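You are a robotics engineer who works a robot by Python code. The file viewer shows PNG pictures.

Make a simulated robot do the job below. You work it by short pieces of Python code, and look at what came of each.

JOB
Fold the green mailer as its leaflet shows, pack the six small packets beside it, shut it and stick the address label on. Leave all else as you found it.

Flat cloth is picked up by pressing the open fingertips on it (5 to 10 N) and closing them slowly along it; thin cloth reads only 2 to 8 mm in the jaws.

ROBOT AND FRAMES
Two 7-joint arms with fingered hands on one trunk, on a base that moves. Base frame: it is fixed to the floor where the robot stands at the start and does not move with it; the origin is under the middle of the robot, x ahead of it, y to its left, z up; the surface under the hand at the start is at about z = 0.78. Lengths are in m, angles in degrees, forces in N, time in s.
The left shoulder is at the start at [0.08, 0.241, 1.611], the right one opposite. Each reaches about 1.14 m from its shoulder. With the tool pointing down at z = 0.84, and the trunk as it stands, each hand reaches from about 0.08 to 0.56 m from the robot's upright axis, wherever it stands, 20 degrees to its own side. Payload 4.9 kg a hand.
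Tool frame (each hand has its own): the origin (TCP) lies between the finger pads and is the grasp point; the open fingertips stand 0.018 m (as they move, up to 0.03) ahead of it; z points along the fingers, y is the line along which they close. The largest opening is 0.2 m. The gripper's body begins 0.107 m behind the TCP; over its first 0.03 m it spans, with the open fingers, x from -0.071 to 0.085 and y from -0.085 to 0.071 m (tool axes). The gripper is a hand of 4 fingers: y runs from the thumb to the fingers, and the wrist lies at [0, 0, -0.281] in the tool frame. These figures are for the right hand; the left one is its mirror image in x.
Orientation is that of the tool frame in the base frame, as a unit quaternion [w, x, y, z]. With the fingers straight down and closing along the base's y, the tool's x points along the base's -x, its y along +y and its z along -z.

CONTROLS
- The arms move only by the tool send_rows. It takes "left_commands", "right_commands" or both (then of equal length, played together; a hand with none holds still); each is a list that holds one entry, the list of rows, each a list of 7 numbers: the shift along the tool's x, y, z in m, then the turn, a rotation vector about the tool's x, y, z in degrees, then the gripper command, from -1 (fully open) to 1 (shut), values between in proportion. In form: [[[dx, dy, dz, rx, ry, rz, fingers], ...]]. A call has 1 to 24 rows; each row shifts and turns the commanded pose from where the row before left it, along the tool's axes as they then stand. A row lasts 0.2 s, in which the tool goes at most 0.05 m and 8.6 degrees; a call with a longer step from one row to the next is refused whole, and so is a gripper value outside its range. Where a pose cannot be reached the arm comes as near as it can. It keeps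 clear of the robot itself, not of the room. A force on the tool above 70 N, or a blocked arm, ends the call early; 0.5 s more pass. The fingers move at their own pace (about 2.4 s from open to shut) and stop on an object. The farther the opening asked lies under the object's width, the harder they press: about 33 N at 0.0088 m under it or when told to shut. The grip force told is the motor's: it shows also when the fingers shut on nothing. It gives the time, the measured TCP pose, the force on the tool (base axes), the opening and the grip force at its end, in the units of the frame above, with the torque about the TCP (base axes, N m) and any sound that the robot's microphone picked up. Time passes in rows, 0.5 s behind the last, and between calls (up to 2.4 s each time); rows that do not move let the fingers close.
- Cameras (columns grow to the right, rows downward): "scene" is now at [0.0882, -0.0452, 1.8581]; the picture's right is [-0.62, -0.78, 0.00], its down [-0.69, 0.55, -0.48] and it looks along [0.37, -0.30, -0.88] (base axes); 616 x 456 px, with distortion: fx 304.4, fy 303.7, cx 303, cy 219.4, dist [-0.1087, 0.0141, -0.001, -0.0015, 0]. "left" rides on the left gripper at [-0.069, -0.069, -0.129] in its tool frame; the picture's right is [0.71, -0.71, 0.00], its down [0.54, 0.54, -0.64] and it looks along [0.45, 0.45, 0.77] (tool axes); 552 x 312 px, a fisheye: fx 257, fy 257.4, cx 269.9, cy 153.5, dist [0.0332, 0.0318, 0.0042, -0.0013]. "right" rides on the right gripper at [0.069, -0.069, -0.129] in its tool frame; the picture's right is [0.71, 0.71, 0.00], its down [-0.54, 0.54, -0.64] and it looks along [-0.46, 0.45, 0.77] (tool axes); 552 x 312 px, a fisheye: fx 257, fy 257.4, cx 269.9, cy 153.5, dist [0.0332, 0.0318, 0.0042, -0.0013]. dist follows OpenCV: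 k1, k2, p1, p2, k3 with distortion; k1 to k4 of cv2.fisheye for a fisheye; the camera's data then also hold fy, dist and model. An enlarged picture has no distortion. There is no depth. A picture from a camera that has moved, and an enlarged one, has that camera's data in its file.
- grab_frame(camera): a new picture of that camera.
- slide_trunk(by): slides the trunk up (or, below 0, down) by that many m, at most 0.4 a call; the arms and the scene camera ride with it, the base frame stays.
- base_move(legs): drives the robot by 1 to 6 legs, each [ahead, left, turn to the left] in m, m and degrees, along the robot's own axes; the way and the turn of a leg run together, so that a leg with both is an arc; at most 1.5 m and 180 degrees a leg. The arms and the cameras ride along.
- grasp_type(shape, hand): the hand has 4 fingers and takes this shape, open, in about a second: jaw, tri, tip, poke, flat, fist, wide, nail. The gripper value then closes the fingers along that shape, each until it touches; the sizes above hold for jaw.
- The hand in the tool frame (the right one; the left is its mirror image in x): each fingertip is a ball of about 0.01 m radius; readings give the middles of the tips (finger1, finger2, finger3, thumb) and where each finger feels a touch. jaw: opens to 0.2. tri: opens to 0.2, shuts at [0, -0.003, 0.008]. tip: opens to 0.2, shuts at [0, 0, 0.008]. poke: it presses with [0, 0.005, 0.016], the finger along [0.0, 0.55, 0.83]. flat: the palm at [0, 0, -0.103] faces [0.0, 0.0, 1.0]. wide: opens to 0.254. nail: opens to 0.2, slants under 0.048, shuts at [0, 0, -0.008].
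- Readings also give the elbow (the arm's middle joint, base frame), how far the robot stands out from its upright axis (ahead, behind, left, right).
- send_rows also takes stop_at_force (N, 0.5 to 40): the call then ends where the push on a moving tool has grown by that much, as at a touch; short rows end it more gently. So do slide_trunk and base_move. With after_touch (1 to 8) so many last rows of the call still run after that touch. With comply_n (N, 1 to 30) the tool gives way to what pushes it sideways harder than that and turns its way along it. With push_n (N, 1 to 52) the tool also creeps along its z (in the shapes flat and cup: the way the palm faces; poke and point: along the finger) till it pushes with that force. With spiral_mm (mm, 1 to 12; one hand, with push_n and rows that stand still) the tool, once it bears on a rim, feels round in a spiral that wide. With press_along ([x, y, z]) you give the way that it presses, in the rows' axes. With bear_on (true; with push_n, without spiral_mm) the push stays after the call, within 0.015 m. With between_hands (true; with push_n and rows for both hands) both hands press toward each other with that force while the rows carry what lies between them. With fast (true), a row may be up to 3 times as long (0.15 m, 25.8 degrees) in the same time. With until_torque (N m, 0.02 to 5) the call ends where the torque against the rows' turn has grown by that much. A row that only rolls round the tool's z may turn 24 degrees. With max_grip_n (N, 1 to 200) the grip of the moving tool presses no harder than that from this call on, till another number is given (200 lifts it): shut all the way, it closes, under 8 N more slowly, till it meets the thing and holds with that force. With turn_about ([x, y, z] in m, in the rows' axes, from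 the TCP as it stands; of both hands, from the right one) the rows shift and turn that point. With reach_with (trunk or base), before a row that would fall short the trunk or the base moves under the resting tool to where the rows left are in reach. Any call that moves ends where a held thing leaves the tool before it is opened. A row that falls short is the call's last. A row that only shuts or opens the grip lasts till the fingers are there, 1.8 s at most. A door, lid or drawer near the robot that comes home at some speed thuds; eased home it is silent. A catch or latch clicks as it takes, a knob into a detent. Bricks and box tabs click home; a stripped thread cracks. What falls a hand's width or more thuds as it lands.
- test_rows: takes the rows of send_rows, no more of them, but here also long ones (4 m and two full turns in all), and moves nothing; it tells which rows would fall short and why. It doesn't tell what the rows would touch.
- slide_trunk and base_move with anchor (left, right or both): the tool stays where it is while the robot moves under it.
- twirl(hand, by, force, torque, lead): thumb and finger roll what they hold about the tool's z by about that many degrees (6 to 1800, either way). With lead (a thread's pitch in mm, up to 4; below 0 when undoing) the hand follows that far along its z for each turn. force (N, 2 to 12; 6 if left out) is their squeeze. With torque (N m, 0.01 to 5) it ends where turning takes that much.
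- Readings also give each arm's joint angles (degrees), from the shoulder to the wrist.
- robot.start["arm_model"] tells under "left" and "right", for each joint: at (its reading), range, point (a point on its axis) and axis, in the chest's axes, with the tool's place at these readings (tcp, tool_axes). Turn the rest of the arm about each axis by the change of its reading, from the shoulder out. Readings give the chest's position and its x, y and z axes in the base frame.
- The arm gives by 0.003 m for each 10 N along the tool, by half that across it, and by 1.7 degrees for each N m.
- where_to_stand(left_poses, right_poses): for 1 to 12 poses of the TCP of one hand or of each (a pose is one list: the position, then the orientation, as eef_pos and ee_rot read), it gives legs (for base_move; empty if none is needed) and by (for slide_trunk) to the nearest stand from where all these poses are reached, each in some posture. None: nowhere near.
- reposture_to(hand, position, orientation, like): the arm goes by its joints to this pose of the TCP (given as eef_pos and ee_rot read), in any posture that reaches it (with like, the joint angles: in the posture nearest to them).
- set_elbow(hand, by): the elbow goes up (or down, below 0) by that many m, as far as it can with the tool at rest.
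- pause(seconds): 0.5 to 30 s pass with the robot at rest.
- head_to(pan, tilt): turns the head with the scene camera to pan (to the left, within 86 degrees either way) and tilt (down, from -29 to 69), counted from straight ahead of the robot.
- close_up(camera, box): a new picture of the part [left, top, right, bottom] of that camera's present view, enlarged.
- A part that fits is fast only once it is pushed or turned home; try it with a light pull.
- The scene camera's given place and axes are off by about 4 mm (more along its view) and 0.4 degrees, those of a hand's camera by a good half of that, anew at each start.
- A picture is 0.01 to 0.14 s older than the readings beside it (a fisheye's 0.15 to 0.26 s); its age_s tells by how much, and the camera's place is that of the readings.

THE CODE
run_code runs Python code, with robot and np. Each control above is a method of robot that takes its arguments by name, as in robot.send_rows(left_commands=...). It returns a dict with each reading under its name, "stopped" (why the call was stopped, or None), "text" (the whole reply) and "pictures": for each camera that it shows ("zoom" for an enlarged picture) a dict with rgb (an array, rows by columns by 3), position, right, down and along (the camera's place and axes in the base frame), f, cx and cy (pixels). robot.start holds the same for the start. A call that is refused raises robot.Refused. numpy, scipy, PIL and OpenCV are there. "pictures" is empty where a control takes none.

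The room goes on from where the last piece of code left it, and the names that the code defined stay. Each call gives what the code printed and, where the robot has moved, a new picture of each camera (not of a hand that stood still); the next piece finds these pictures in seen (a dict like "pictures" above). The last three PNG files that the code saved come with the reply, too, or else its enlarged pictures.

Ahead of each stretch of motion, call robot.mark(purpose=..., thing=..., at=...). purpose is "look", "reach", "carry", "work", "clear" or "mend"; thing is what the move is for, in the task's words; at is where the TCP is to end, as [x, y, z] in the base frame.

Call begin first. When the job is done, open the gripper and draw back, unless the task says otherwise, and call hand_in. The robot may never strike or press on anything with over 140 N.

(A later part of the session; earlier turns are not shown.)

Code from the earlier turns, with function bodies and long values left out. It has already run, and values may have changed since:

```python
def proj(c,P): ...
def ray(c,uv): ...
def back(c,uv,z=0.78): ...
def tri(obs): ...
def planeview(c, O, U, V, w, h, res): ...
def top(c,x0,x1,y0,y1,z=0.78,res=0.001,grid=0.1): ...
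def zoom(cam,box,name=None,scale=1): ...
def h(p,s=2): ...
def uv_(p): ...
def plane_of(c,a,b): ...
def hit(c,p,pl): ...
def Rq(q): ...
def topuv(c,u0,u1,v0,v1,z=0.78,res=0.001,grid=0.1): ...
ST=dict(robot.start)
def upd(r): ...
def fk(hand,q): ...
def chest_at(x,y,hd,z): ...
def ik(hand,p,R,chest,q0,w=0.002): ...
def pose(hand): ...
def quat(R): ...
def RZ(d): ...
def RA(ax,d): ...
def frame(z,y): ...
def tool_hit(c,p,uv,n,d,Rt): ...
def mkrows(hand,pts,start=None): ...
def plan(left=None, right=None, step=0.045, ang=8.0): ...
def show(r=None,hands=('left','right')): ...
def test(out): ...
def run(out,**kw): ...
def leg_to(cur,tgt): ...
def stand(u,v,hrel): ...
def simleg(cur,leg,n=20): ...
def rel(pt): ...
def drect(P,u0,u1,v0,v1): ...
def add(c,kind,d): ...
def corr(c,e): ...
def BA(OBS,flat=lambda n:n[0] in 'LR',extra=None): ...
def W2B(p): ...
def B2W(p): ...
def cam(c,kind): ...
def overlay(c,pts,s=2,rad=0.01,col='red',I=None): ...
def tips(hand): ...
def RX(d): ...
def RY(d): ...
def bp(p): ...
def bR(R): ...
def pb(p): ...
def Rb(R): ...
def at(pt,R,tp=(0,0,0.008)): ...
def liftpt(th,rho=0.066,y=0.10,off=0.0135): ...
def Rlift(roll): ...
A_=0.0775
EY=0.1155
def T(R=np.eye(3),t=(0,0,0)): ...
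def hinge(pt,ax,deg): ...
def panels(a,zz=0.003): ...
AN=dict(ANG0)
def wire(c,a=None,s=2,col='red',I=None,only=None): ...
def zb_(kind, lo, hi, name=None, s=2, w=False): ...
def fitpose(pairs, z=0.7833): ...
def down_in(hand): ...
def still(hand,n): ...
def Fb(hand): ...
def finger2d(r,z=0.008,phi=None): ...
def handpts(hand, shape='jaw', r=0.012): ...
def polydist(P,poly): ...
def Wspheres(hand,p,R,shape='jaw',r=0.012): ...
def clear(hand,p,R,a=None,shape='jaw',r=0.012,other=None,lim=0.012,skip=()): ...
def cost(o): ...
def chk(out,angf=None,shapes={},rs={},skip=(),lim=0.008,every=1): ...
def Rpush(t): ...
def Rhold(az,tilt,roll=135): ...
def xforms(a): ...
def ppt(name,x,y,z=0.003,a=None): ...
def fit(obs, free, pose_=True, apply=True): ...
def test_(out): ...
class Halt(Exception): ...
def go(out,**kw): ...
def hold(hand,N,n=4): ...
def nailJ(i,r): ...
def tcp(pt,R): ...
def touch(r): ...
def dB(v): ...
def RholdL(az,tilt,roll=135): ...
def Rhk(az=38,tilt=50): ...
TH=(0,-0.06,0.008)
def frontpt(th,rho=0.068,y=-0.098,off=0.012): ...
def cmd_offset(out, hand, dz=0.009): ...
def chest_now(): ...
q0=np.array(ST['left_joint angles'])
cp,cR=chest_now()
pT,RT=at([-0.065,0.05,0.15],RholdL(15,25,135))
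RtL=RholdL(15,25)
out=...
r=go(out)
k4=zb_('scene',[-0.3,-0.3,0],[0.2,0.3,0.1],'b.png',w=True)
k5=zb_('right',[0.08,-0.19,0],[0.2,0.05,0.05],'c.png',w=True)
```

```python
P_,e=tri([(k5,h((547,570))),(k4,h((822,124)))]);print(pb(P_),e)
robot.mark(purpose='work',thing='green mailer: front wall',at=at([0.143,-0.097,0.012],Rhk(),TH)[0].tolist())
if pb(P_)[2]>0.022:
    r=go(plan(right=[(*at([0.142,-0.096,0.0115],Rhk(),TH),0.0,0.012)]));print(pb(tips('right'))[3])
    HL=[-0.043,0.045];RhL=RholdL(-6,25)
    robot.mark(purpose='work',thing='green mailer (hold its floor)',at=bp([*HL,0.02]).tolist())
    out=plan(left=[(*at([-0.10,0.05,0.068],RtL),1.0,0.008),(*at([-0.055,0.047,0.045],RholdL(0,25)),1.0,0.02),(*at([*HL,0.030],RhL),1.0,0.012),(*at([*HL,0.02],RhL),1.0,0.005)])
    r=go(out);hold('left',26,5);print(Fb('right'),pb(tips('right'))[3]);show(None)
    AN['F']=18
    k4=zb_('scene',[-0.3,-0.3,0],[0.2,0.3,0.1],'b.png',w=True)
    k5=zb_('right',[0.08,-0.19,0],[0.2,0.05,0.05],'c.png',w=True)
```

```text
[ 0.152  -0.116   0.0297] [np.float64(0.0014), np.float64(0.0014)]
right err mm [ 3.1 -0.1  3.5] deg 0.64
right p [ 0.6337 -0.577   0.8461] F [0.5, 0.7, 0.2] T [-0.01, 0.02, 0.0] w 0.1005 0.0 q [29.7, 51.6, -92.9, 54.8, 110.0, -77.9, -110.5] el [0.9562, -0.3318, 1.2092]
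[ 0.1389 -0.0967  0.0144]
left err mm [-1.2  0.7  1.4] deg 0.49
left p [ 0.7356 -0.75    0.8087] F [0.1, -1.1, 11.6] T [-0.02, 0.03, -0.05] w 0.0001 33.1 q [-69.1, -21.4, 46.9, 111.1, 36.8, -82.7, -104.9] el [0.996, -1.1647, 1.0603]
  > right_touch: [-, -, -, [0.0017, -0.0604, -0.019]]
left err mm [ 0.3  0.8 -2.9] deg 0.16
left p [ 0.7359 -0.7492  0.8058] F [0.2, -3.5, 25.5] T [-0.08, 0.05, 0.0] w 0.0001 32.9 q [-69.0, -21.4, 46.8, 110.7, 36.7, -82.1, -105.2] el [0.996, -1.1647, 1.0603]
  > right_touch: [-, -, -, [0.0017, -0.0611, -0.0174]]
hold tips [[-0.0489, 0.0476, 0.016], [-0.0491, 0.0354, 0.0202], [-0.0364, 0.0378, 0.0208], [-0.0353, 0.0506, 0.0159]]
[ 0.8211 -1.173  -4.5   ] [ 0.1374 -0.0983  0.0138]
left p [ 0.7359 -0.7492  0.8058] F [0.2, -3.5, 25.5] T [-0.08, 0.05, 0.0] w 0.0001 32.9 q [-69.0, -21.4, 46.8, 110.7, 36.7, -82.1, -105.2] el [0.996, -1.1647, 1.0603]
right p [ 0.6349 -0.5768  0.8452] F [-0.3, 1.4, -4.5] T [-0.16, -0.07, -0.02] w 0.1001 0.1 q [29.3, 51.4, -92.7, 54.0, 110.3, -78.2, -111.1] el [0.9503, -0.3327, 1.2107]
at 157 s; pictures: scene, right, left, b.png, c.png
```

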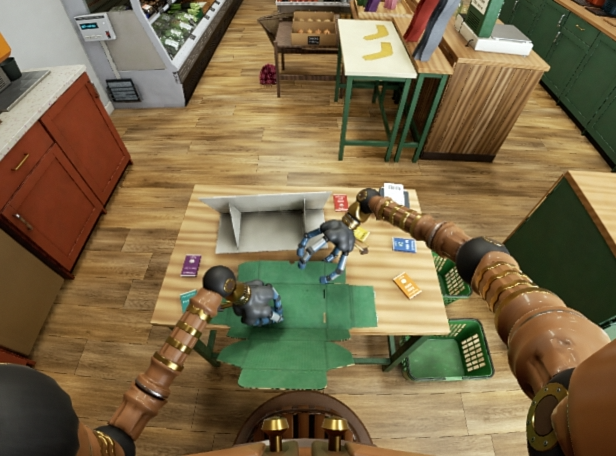

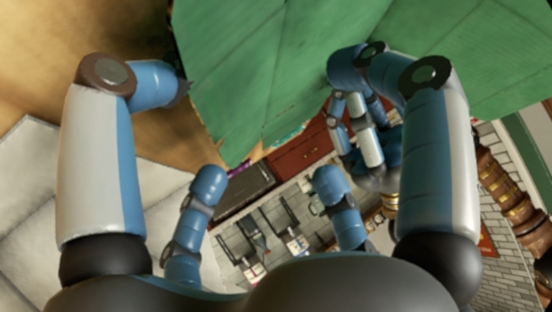

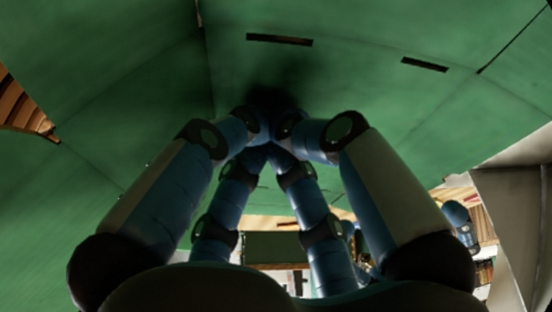

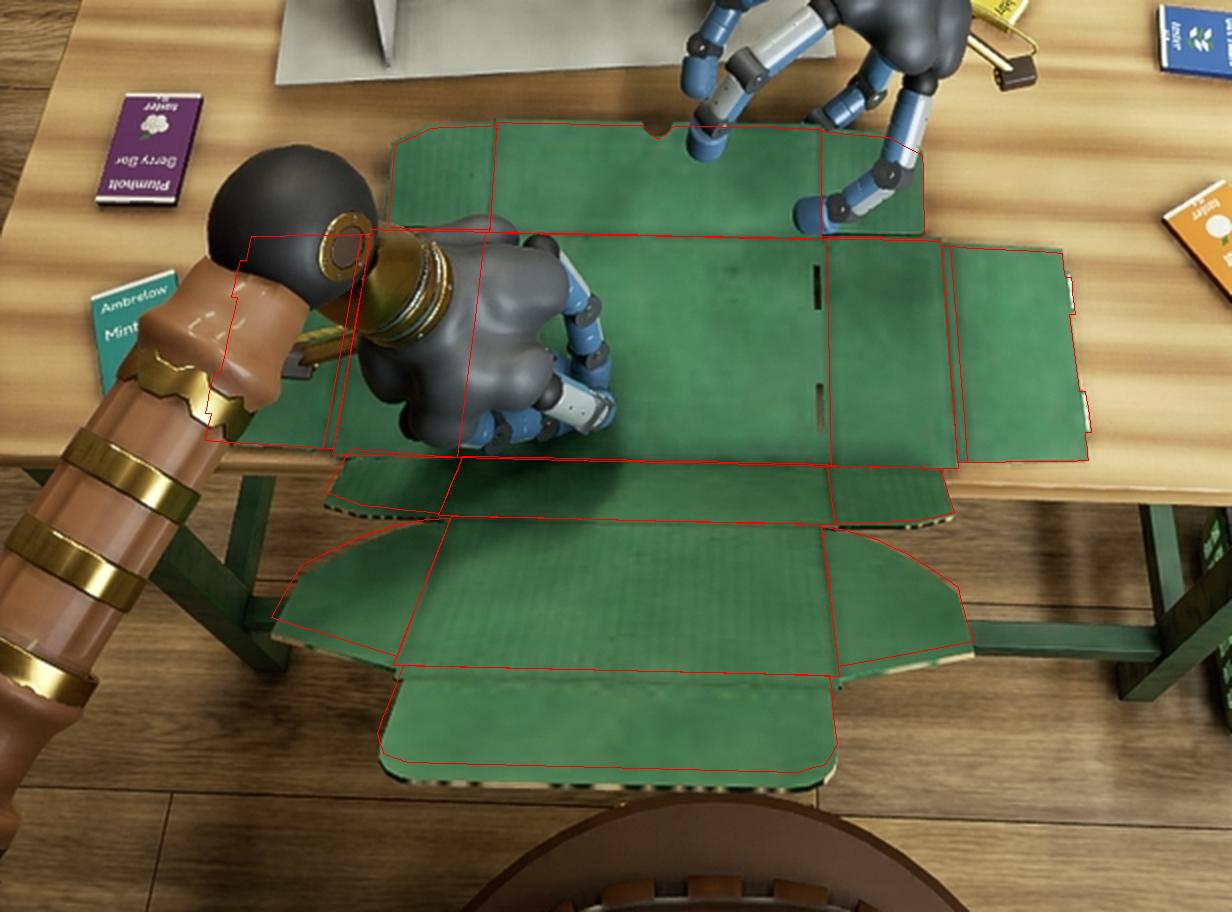

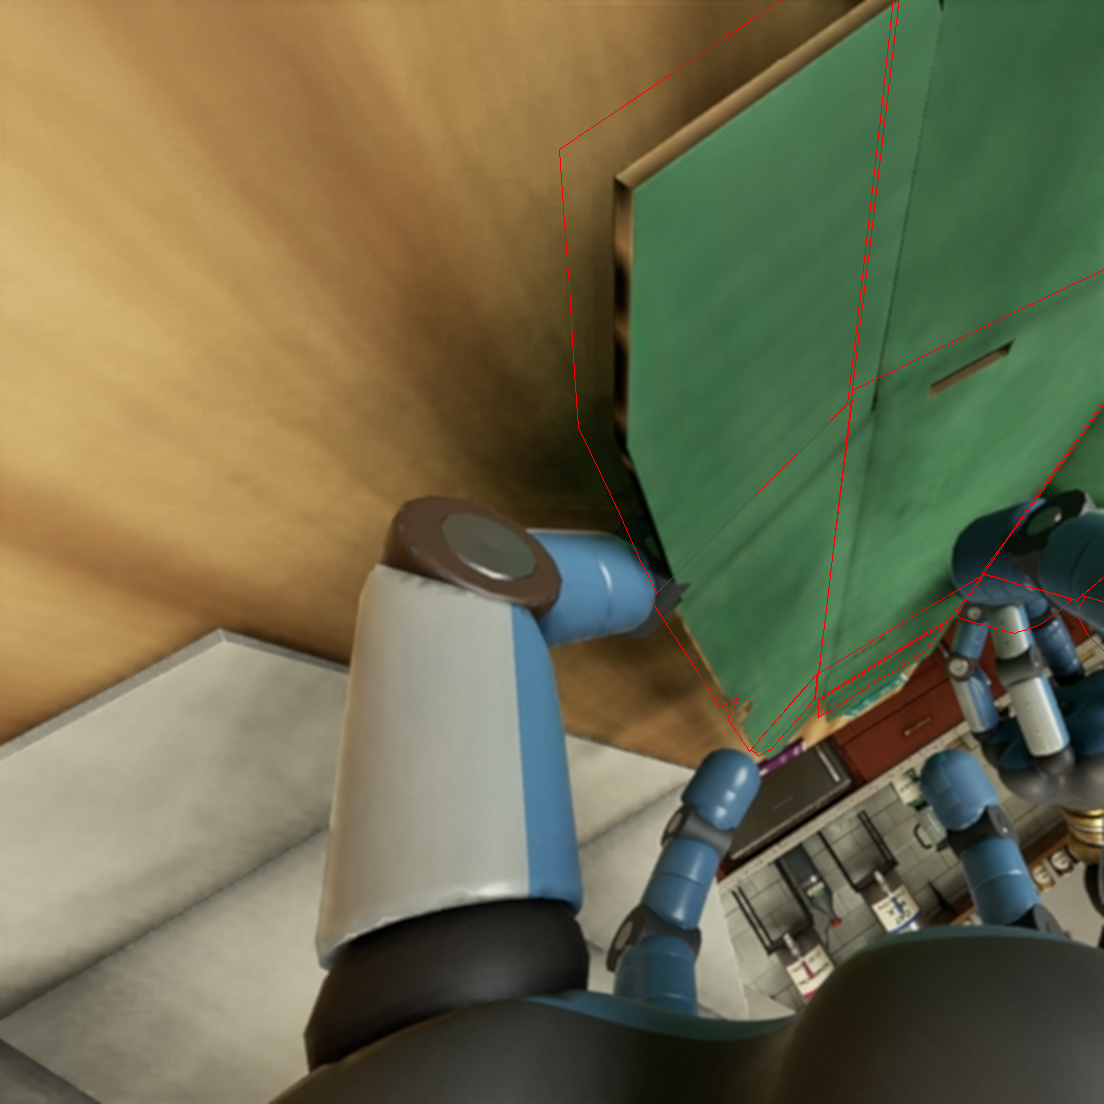

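```python
hold('left',36,4);print(Fb('right'))
robot.mark(purpose='work',thing='green mailer: front wall',at=at(frontpt(163),Rhk(),TH)[0].tolist())
def sgn(th,hand='right'):
    t=np.radians(th);return float(-Fb(hand)@np.array([-np.sin(t),0,np.cos(t)]))
wp=[(*at(frontpt(t,0.065,-0.094),Rhk(),TH),0.0,0.013) for t in range(30,101,10)]
out=plan(right=wp);out['right']+=[out['right'][-1]]*2
r=go(out);print(Fb('right'),sgn(100),pb(tips('right'))[3],Fb('left'))
AN['F']=100
k4=zb_('scene',[-0.15,-0.3,0],[0.2,0.3,0.1],'a.png',w=True)
```

```text
left err mm [-1.6 -1.5 -1.1] deg 0.16
left p [ 0.7343 -0.7507  0.8047] F [-1.3, -2.2, 35.7] T [-0.08, 0.02, -0.05] w 0.0001 33.1 q [-68.9, -21.4, 46.7, 110.4, 36.8, -81.7, -105.4] el [0.996, -1.1647, 1.0603]
  > right_touch: [-, -, -, [0.0036, -0.0596, -0.0172]]
hold tips [[-0.0481, 0.0483, 0.0144], [-0.048, 0.0367, 0.0196], [-0.036, 0.0401, 0.0198], [-0.0349, 0.052, 0.015]]
[ 0.0595 -1.169  -4.    ]
right err mm [-3.4  0.5 -1. ] deg 0.72
right p [ 0.6854 -0.6031  0.8977] F [-3.6, 0.9, -0.7] T [0.03, 0.18, 0.08] w 0.0991 0.2 q [41.7, 52.0, -98.4, 77.0, 104.7, -75.8, -97.7] el [1.0104, -0.2876, 1.2084]
  > right_touch: [-, -, -, [0.0062, -0.0593, 0.0157]]
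[ 3.6665  0.5716 -0.7   ] 3.489254250767193 [ 0.0818 -0.0924  0.0686] [-0.1333  2.1148 34.9   ]
at 161 s; pictures: scene, right, a.png
```

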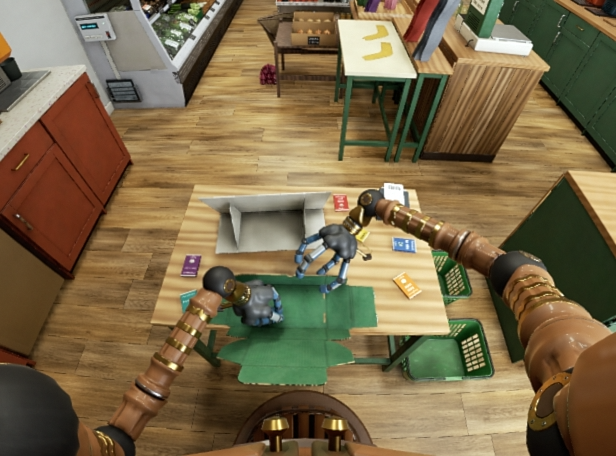

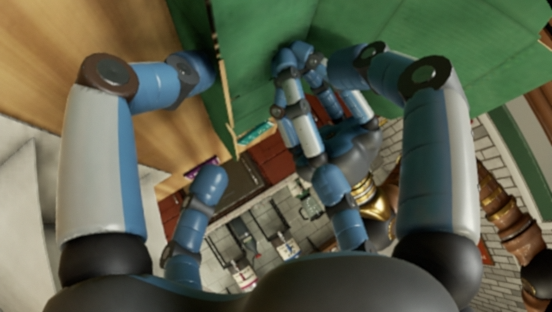

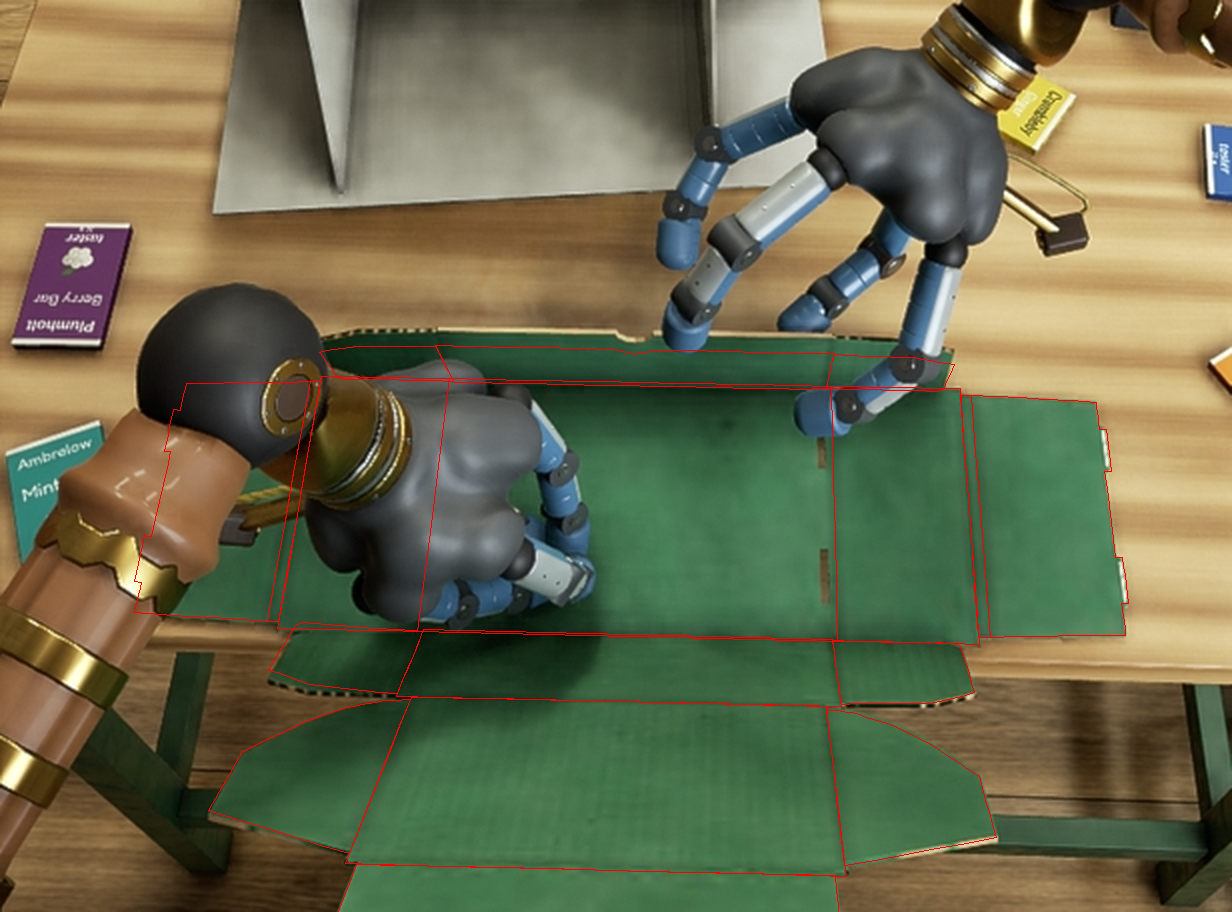

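```python
print([clear('left',*pose('left'),dict(AN,F=t),lim=0.012,skip=('base','table')) for t in(130,140,150,160)])
wp=[(*at(frontpt(t,0.063,-0.094),Rhk(),TH),0.0,0.013) for t in (112,124,136,148,158,167)]
out=plan(right=wp);out['right']+=[out['right'][-1]]*2
r=go(out,stop_at_force=9);print(Fb('right'),sgn(165),pb(tips('right'))[3],Fb('left'))
AN['F']=163
k4=zb_('scene',[-0.15,-0.3,0],[0.2,0.3,0.1],'a.png',w=True)
k5=zb_('right',[-0.02,-0.19,0],[0.1,0.05,0.05],'c.png',w=True)
```

```text
[{'B': (11, 'f1')}, {'B': (11, 'f1')}, {'F': (7, 'th'), 'B': (11, 'f1'), 'eFL': (11, 'th')}, {'F': (10, 'th'), 'B': (11, 'f1')}]
right err mm [-16.    8.6  27. ] deg 0.84
STOPPED: stopped in row 9 (right hand): the force on the tool changed by as much as was asked; the commanded pose now lies on the row's line, as far along as the tool got
right p [ 0.7273 -0.618   0.8855] F [-2.3, 2.4, 3.0] T [0.15, 0.18, 0.07] w 0.0997 0.1 q [47.3, 50.1, -102.9, 83.7, 101.5, -73.9, -95.3] el [1.0473, -0.2777, 1.1954]
  > right_touch: [-, -, -, [0.0069, -0.062, 0.0189]]
[ 3.0526 -1.316   3.    ] 3.687835922280183 [ 0.0372 -0.0946  0.0556] [-2.1376  3.0051 35.1   ]
at 164 s; pictures: scene, right, a.png, c.png
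```

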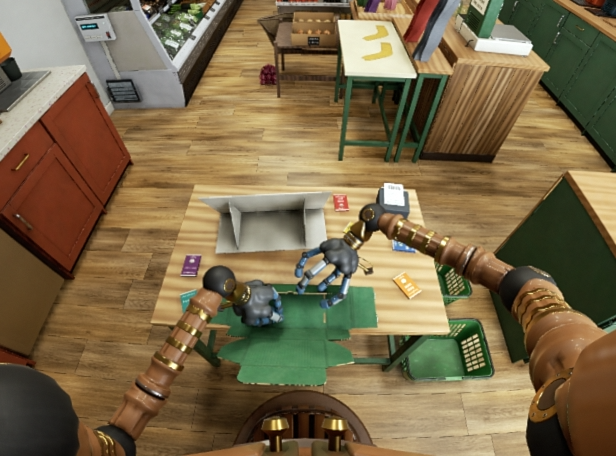

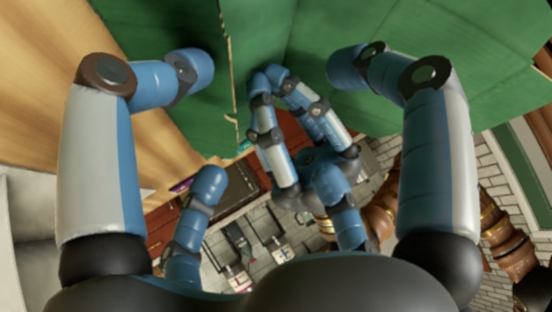

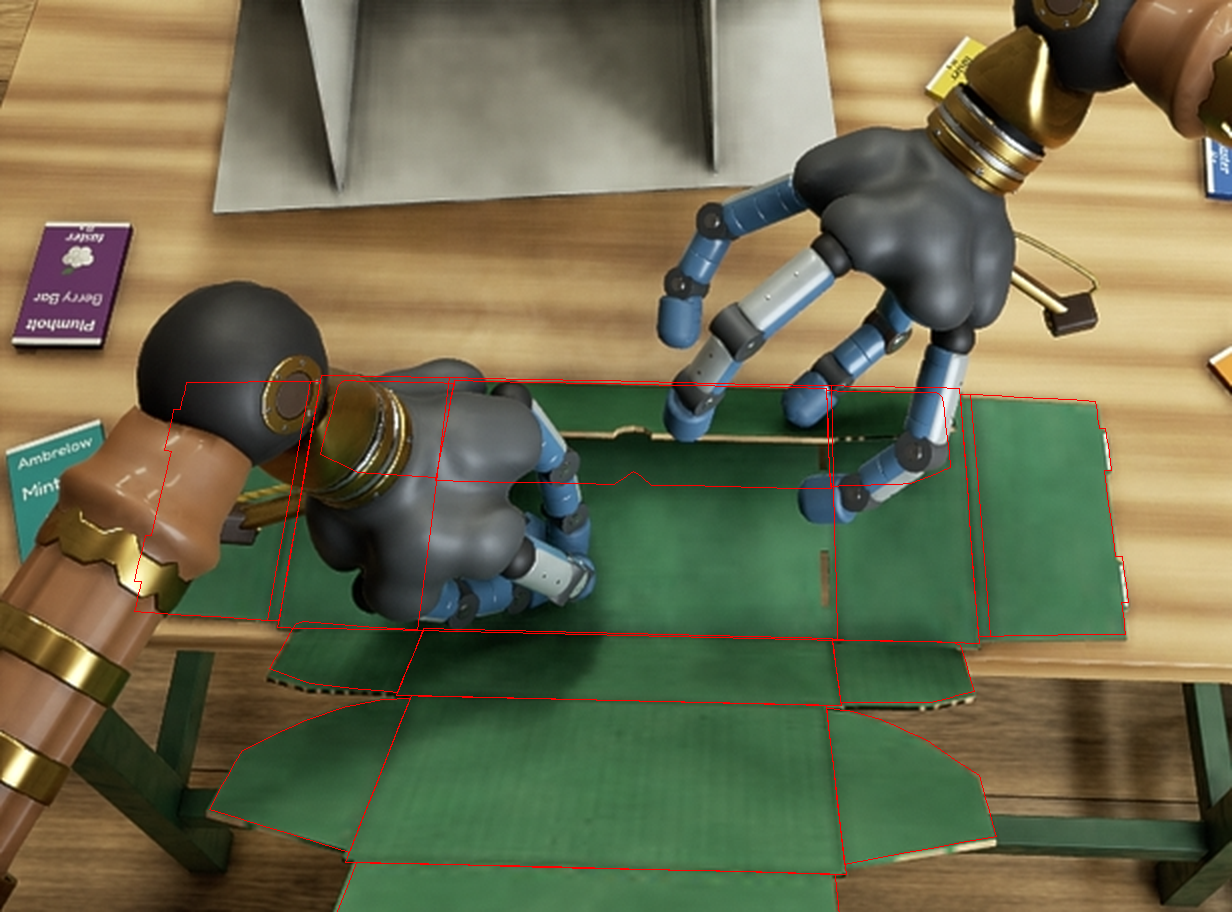

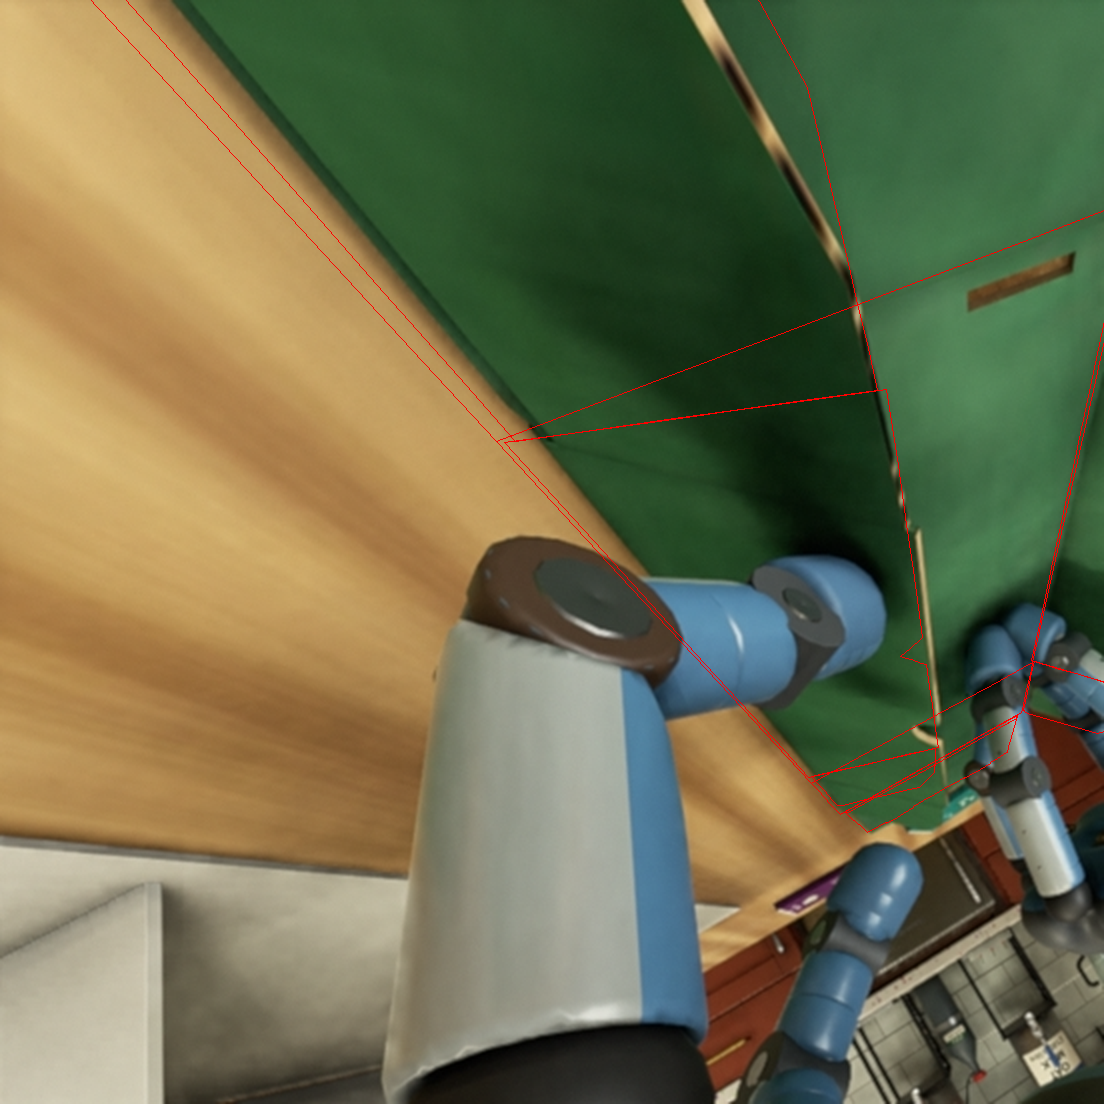

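```python
AN['F']=135
fit([(k5,h((917,530)),'F',(0.155,-0.1155,0.0015)),(k4,h((833,440)),'F',(0.155,-0.1155,0.0015)),(k4,h((650,436)),'F',(0.155,-0.011,0.0015)),(k4,h((1096,402)),'iR',(0.0706,-0.281)),(k4,h((1124,638)),'iR',(-0.0706,-0.281)),(k4,h((975,700)),'eBR',(-0.1375,-0.187)),(k4,h((996,842)),'dR',(-0.2733,-0.177)),(k4,h((209,813)),'dL',(-0.2733,0.177))],['F','B'])
robot.mark(purpose='reach',thing='green mailer: front right ear',at=bp([0.12,-0.17,0.09]).tolist())
wp=[(*at(frontpt(t,0.065,-0.094),Rhk(),TH),0.0,0.02) for t in (115,95,75)]+[(*at([0.15,-0.14,0.052],Rhk(),TH),0.0,0.02)]
r=go(plan(right=wp));print(Fb('right'))
AN['F']=67
k4=zb_('scene',[-0.15,-0.3,0],[0.2,0.3,0.1],'a.png',w=True)
k5=zb_('right',[0.05,-0.19,0],[0.16,0.05,0.09],'c.png',w=True)
```

```text
pose [-0.0455  0.0331 -1.9661] {'F': 136.2, 'B': 48.2} res mm [3.6 0.6 0.9 2.3 1.1 1.4 0.5 1.2]
right err mm [ 2.8 -1.8 -2.4] deg 0.86
right p [ 0.6459 -0.5369  0.8807] F [0.0, -0.3, 0.2] T [0.01, 0.01, -0.02] w 0.0999 0.0 q [34.7, 53.5, -92.7, 58.7, 109.5, -82.0, -108.8] el [0.9727, -0.3026, 1.2199]
[-0.1163  0.2765  0.2   ]
at 167 s; pictures: scene, right, a.png, c.png
```

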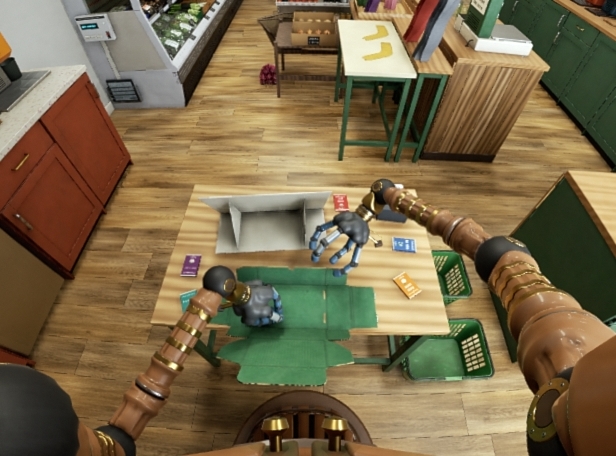

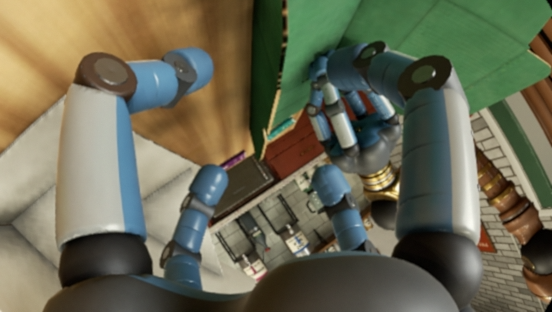

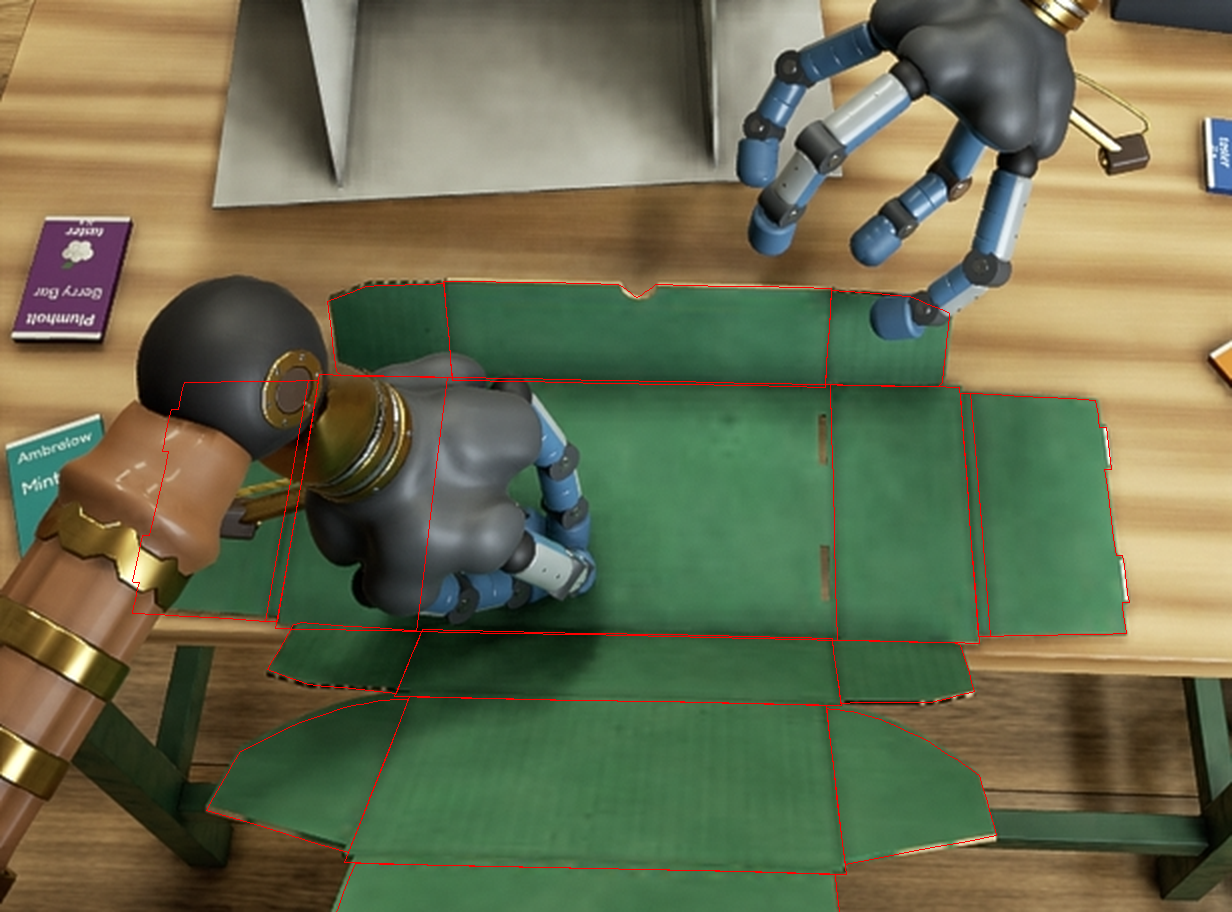

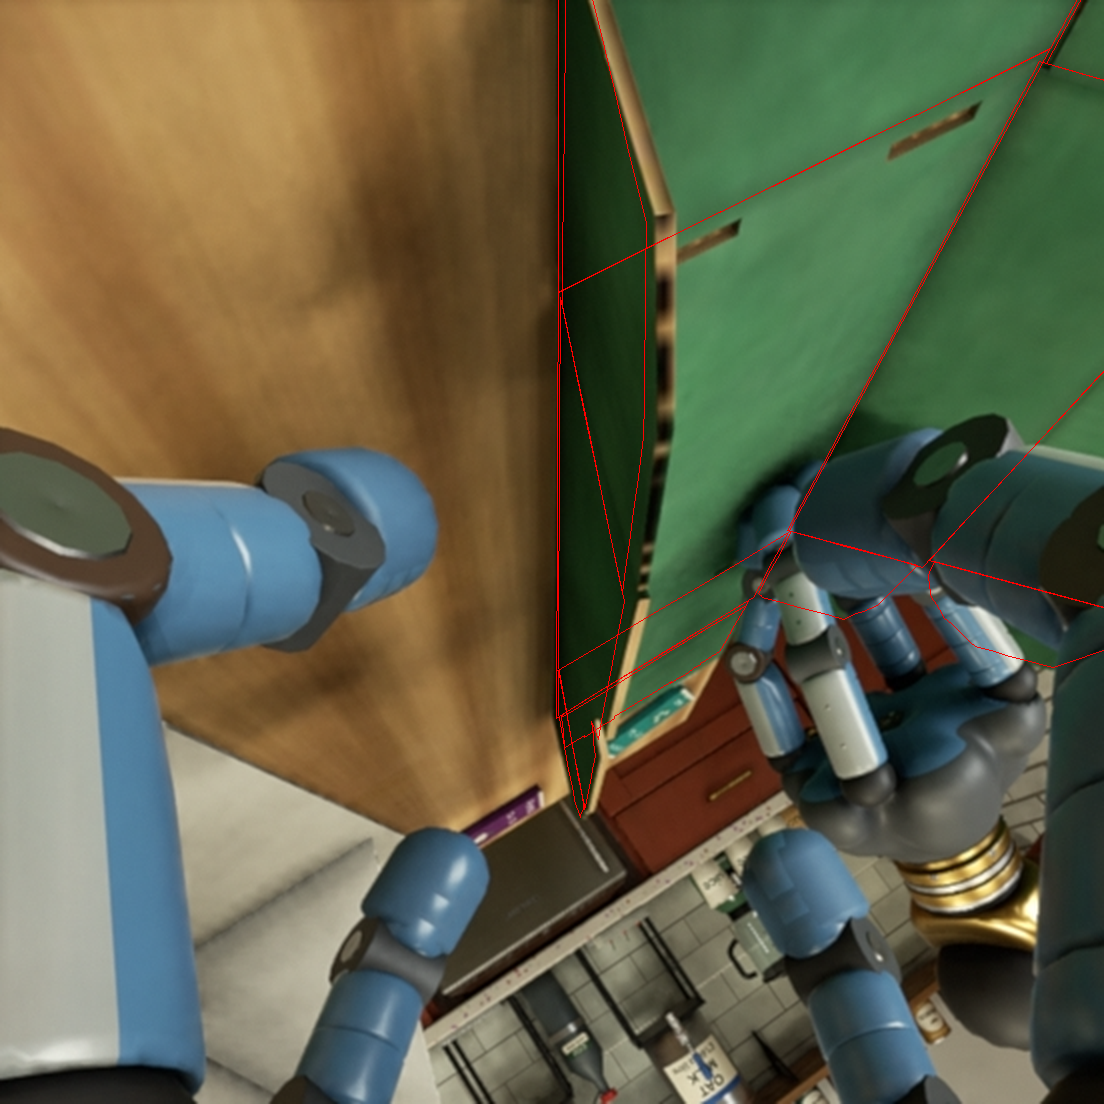

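```python
AN['F']=69
def earpt(w,n,eps,d=0.056,hg=0.038,off=0.012,a=None):
    a=dict(a or AN);a['e'+w+n]=eps;sx=1 if w=='F' else -1;s=1 if n=='L' else -1
    return ppt('e'+w+n,sx*(A_+hg),s*(EY+d),0.0015-off,a)
oth=Wspheres('left',*pose('left'))
def azF(e): return np.interp(e,[0,60,135],[38,20,-12])
for e in(-8,0,30,60,90,115,135,150):
    P=earpt('F','R',e);print(e,P,clear('right',*at(P,Rhk(azF(e)),TH),dict(AN,eFR=max(e,0)),r=0.06,other=oth,lim=0.012))
```

```text
-8 [ 0.1095 -0.1693  0.0299] {'eFR': (7, 'th')}
0 [ 0.1023 -0.1715  0.0327] {'F': (8, 'f3'), 'eFR': (-1, 'th')}
30 [ 0.0747 -0.17    0.0433] {'F': (3, 'f3'), 'eFR': (-1, 'th')}
60 [ 0.0514 -0.1539  0.0522] {'eFR': (-1, 'th')}
90 [ 0.0388 -0.1275  0.057 ] {'eFR': (-1, 'th')}
115 [ 0.039  -0.1027  0.057 ] {'eFR': (-1, 'th')}
135 [ 0.0462 -0.0844  0.0542] {'eFR': (-1, 'th')}
150 [ 0.0553 -0.073   0.0507] {'eFR': (-1, 'th')}
at 167 s; pictures: none, as the robot has not moved
```

```python
def hgF(e): return np.interp(e,[40,90],[0.045,0.036])
robot.mark(purpose='work',thing='green mailer: front right ear',at=at(earpt('F','R',135),Rhk(-12),TH)[0].tolist())
wp=[(*at(earpt('F','R',e,hg=hgF(e)),Rhk(azF(e)),TH),0.0,0.02) for e in (-12,10,30,50,70,90,110,125,140)]
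out=plan(right=wp);out['right']+=[out['right'][-1]]*2
r=go(out);print(Fb('right'),pb(tips('right'))[3])
AN['eFR']=135
k4=zb_('scene',[-0.1,-0.22,0],[0.17,0.05,0.1],'a.png',w=True)
k5=zb_('right',[0.0,-0.14,0],[0.13,-0.03,0.09],'c.png',w=True)
```

```text
right err mm [ 0.3  1.1 -1.1] deg 0.11
right p [ 0.687  -0.6238  0.8813] F [0.7, 0.0, 0.5] T [0.02, -0.03, -0.01] w 0.099 0.1 q [73.7, 39.7, -116.4, 104.0, 69.3, -44.9, -47.1] el [1.194, -0.3054, 1.1321]
  > right_touch: [-, -, -, [-0.006, -0.0639, 0.0189]]
[-0.6452 -0.2714  0.5   ] [ 0.0481 -0.0806  0.0507]
at 170 s; pictures: scene, right, a.png, c.png
```

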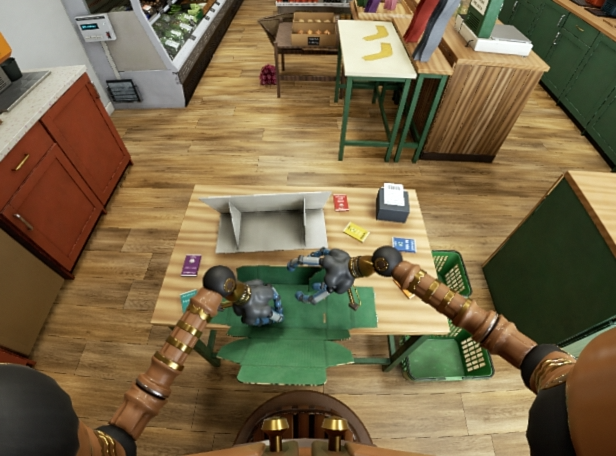

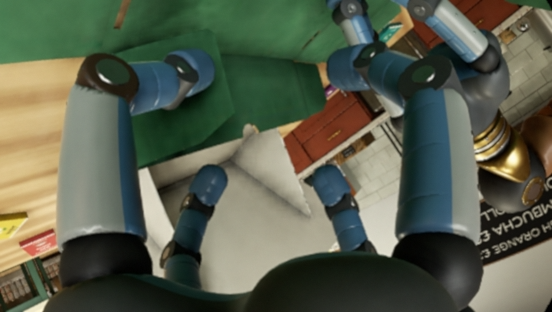

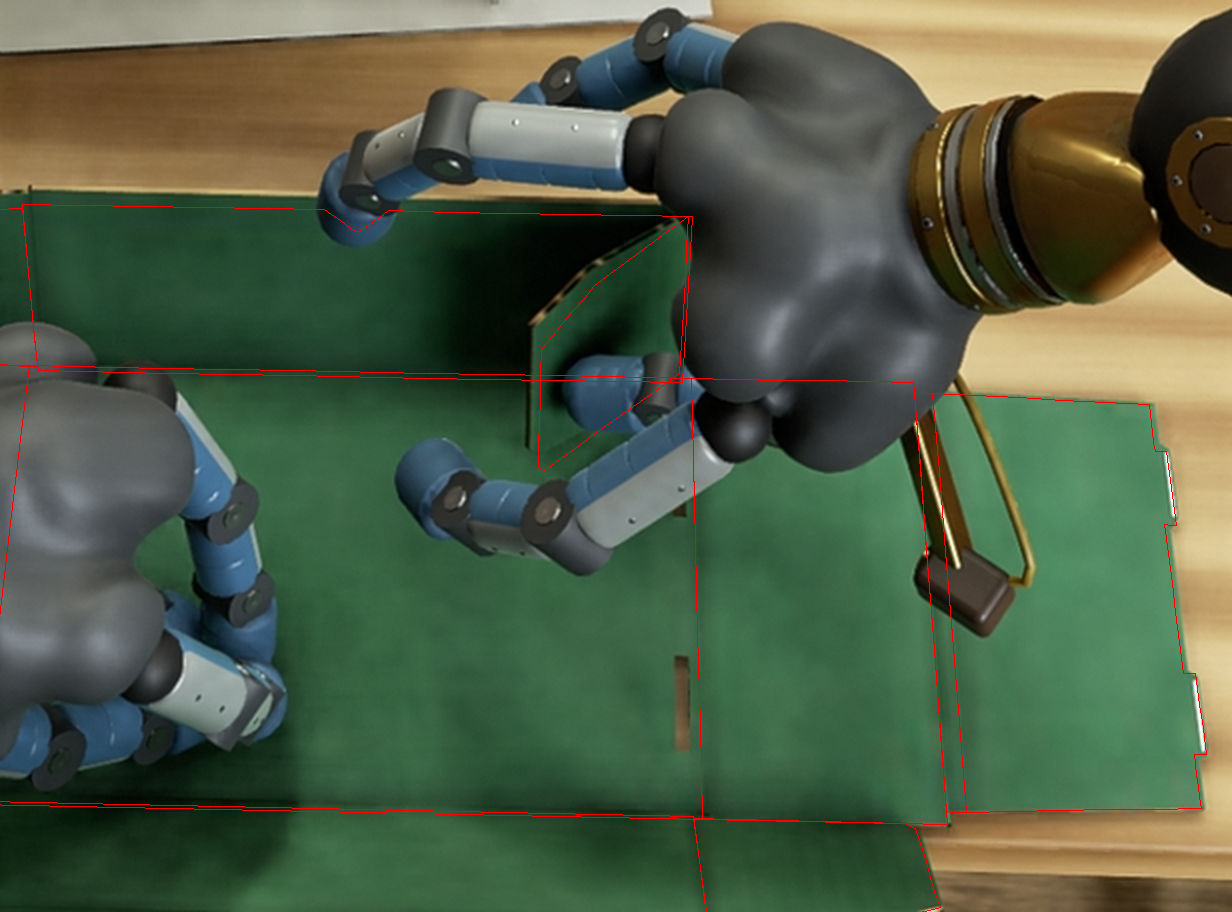

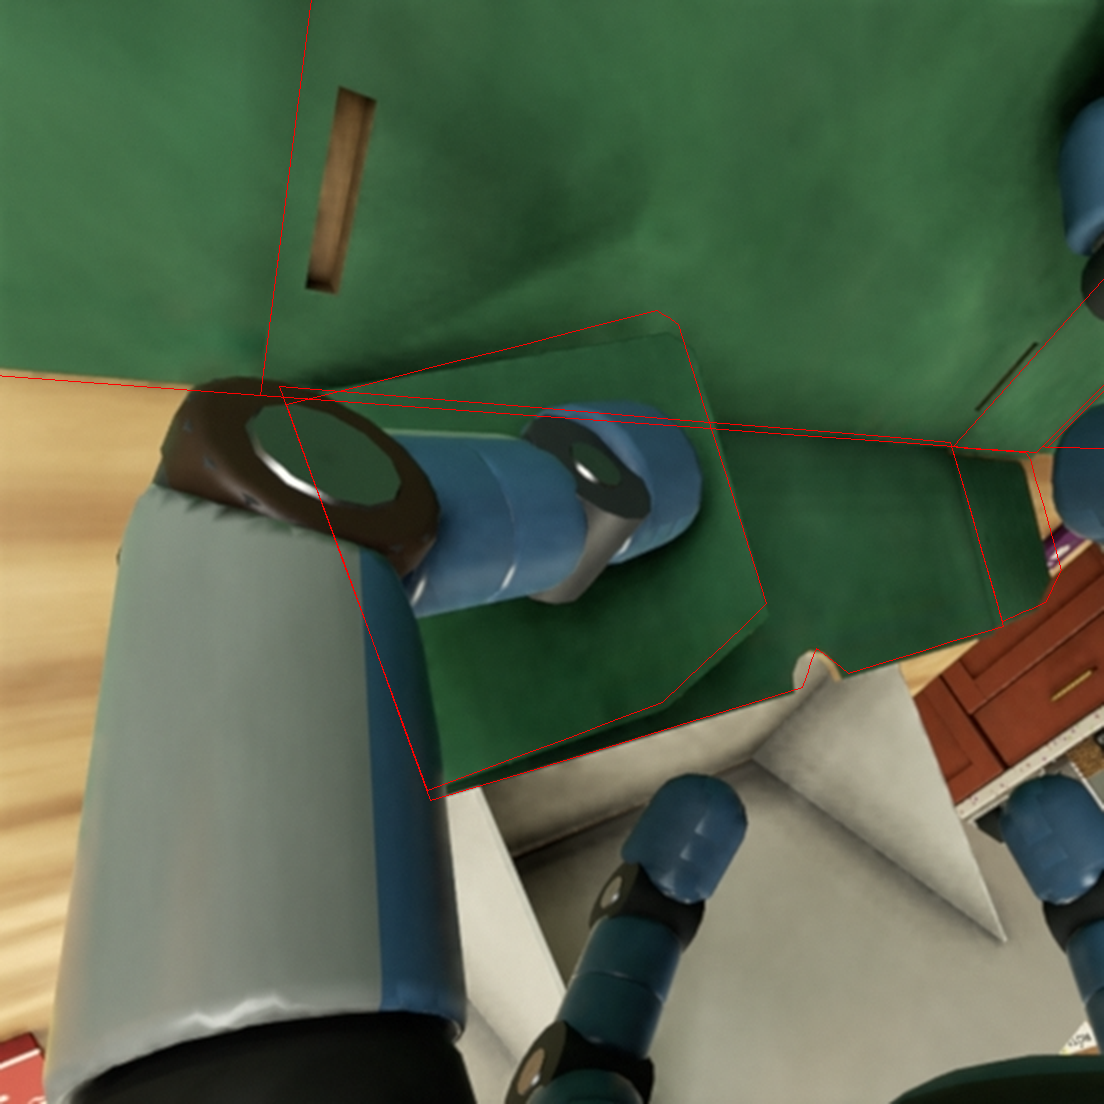

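```python
AN['F']=65
for e in(150,165):
    P=earpt('F','R',e,hg=0.03);print(e,P,clear('right',*at(P,Rhk(-28),TH),dict(AN,eFR=e),r=0.06,other=oth,lim=0.012))
wp=[(*at(earpt('F','R',e,hg=g_),Rhk(az),TH),0.0,0.008) for e,g_,az in ((148,0.032,-20),(162,0.03,-28))]
out=plan(right=wp);out['right']+=[out['right'][-1]]*2
r=go(out);print(Fb('right'),pb(tips('right'))[3])
AN['eFR']=158
k4=zb_('scene',[-0.1,-0.22,0],[0.17,0.05,0.1],'a.png',w=True)
k5=zb_('right',[0.0,-0.14,0],[0.13,-0.03,0.09],'c.png',w=True)
```

```text
150 [ 0.0554 -0.073   0.0449] {'eFR': (-1, 'th')}
165 [ 0.0665 -0.0645  0.0397] {'eFR': (-1, 'th')}
right err mm [-1.1 -1.8 -0.4] deg 0.54
right p [ 0.6588 -0.6276  0.8715] F [-0.2, -0.4, 0.4] T [-0.01, -0.03, 0.0] w 0.0993 0.1 q [80.7, 31.4, -119.7, 105.8, 48.2, -42.8, -28.1] el [1.2142, -0.3611, 1.096]
  > right_touch: [-, -, -, [-0.0056, -0.0631, 0.0186]]
[0.0293 0.4463 0.4   ] [ 0.0641 -0.0642  0.0402]
at 172 s; pictures: scene, right, a.png, c.png
```

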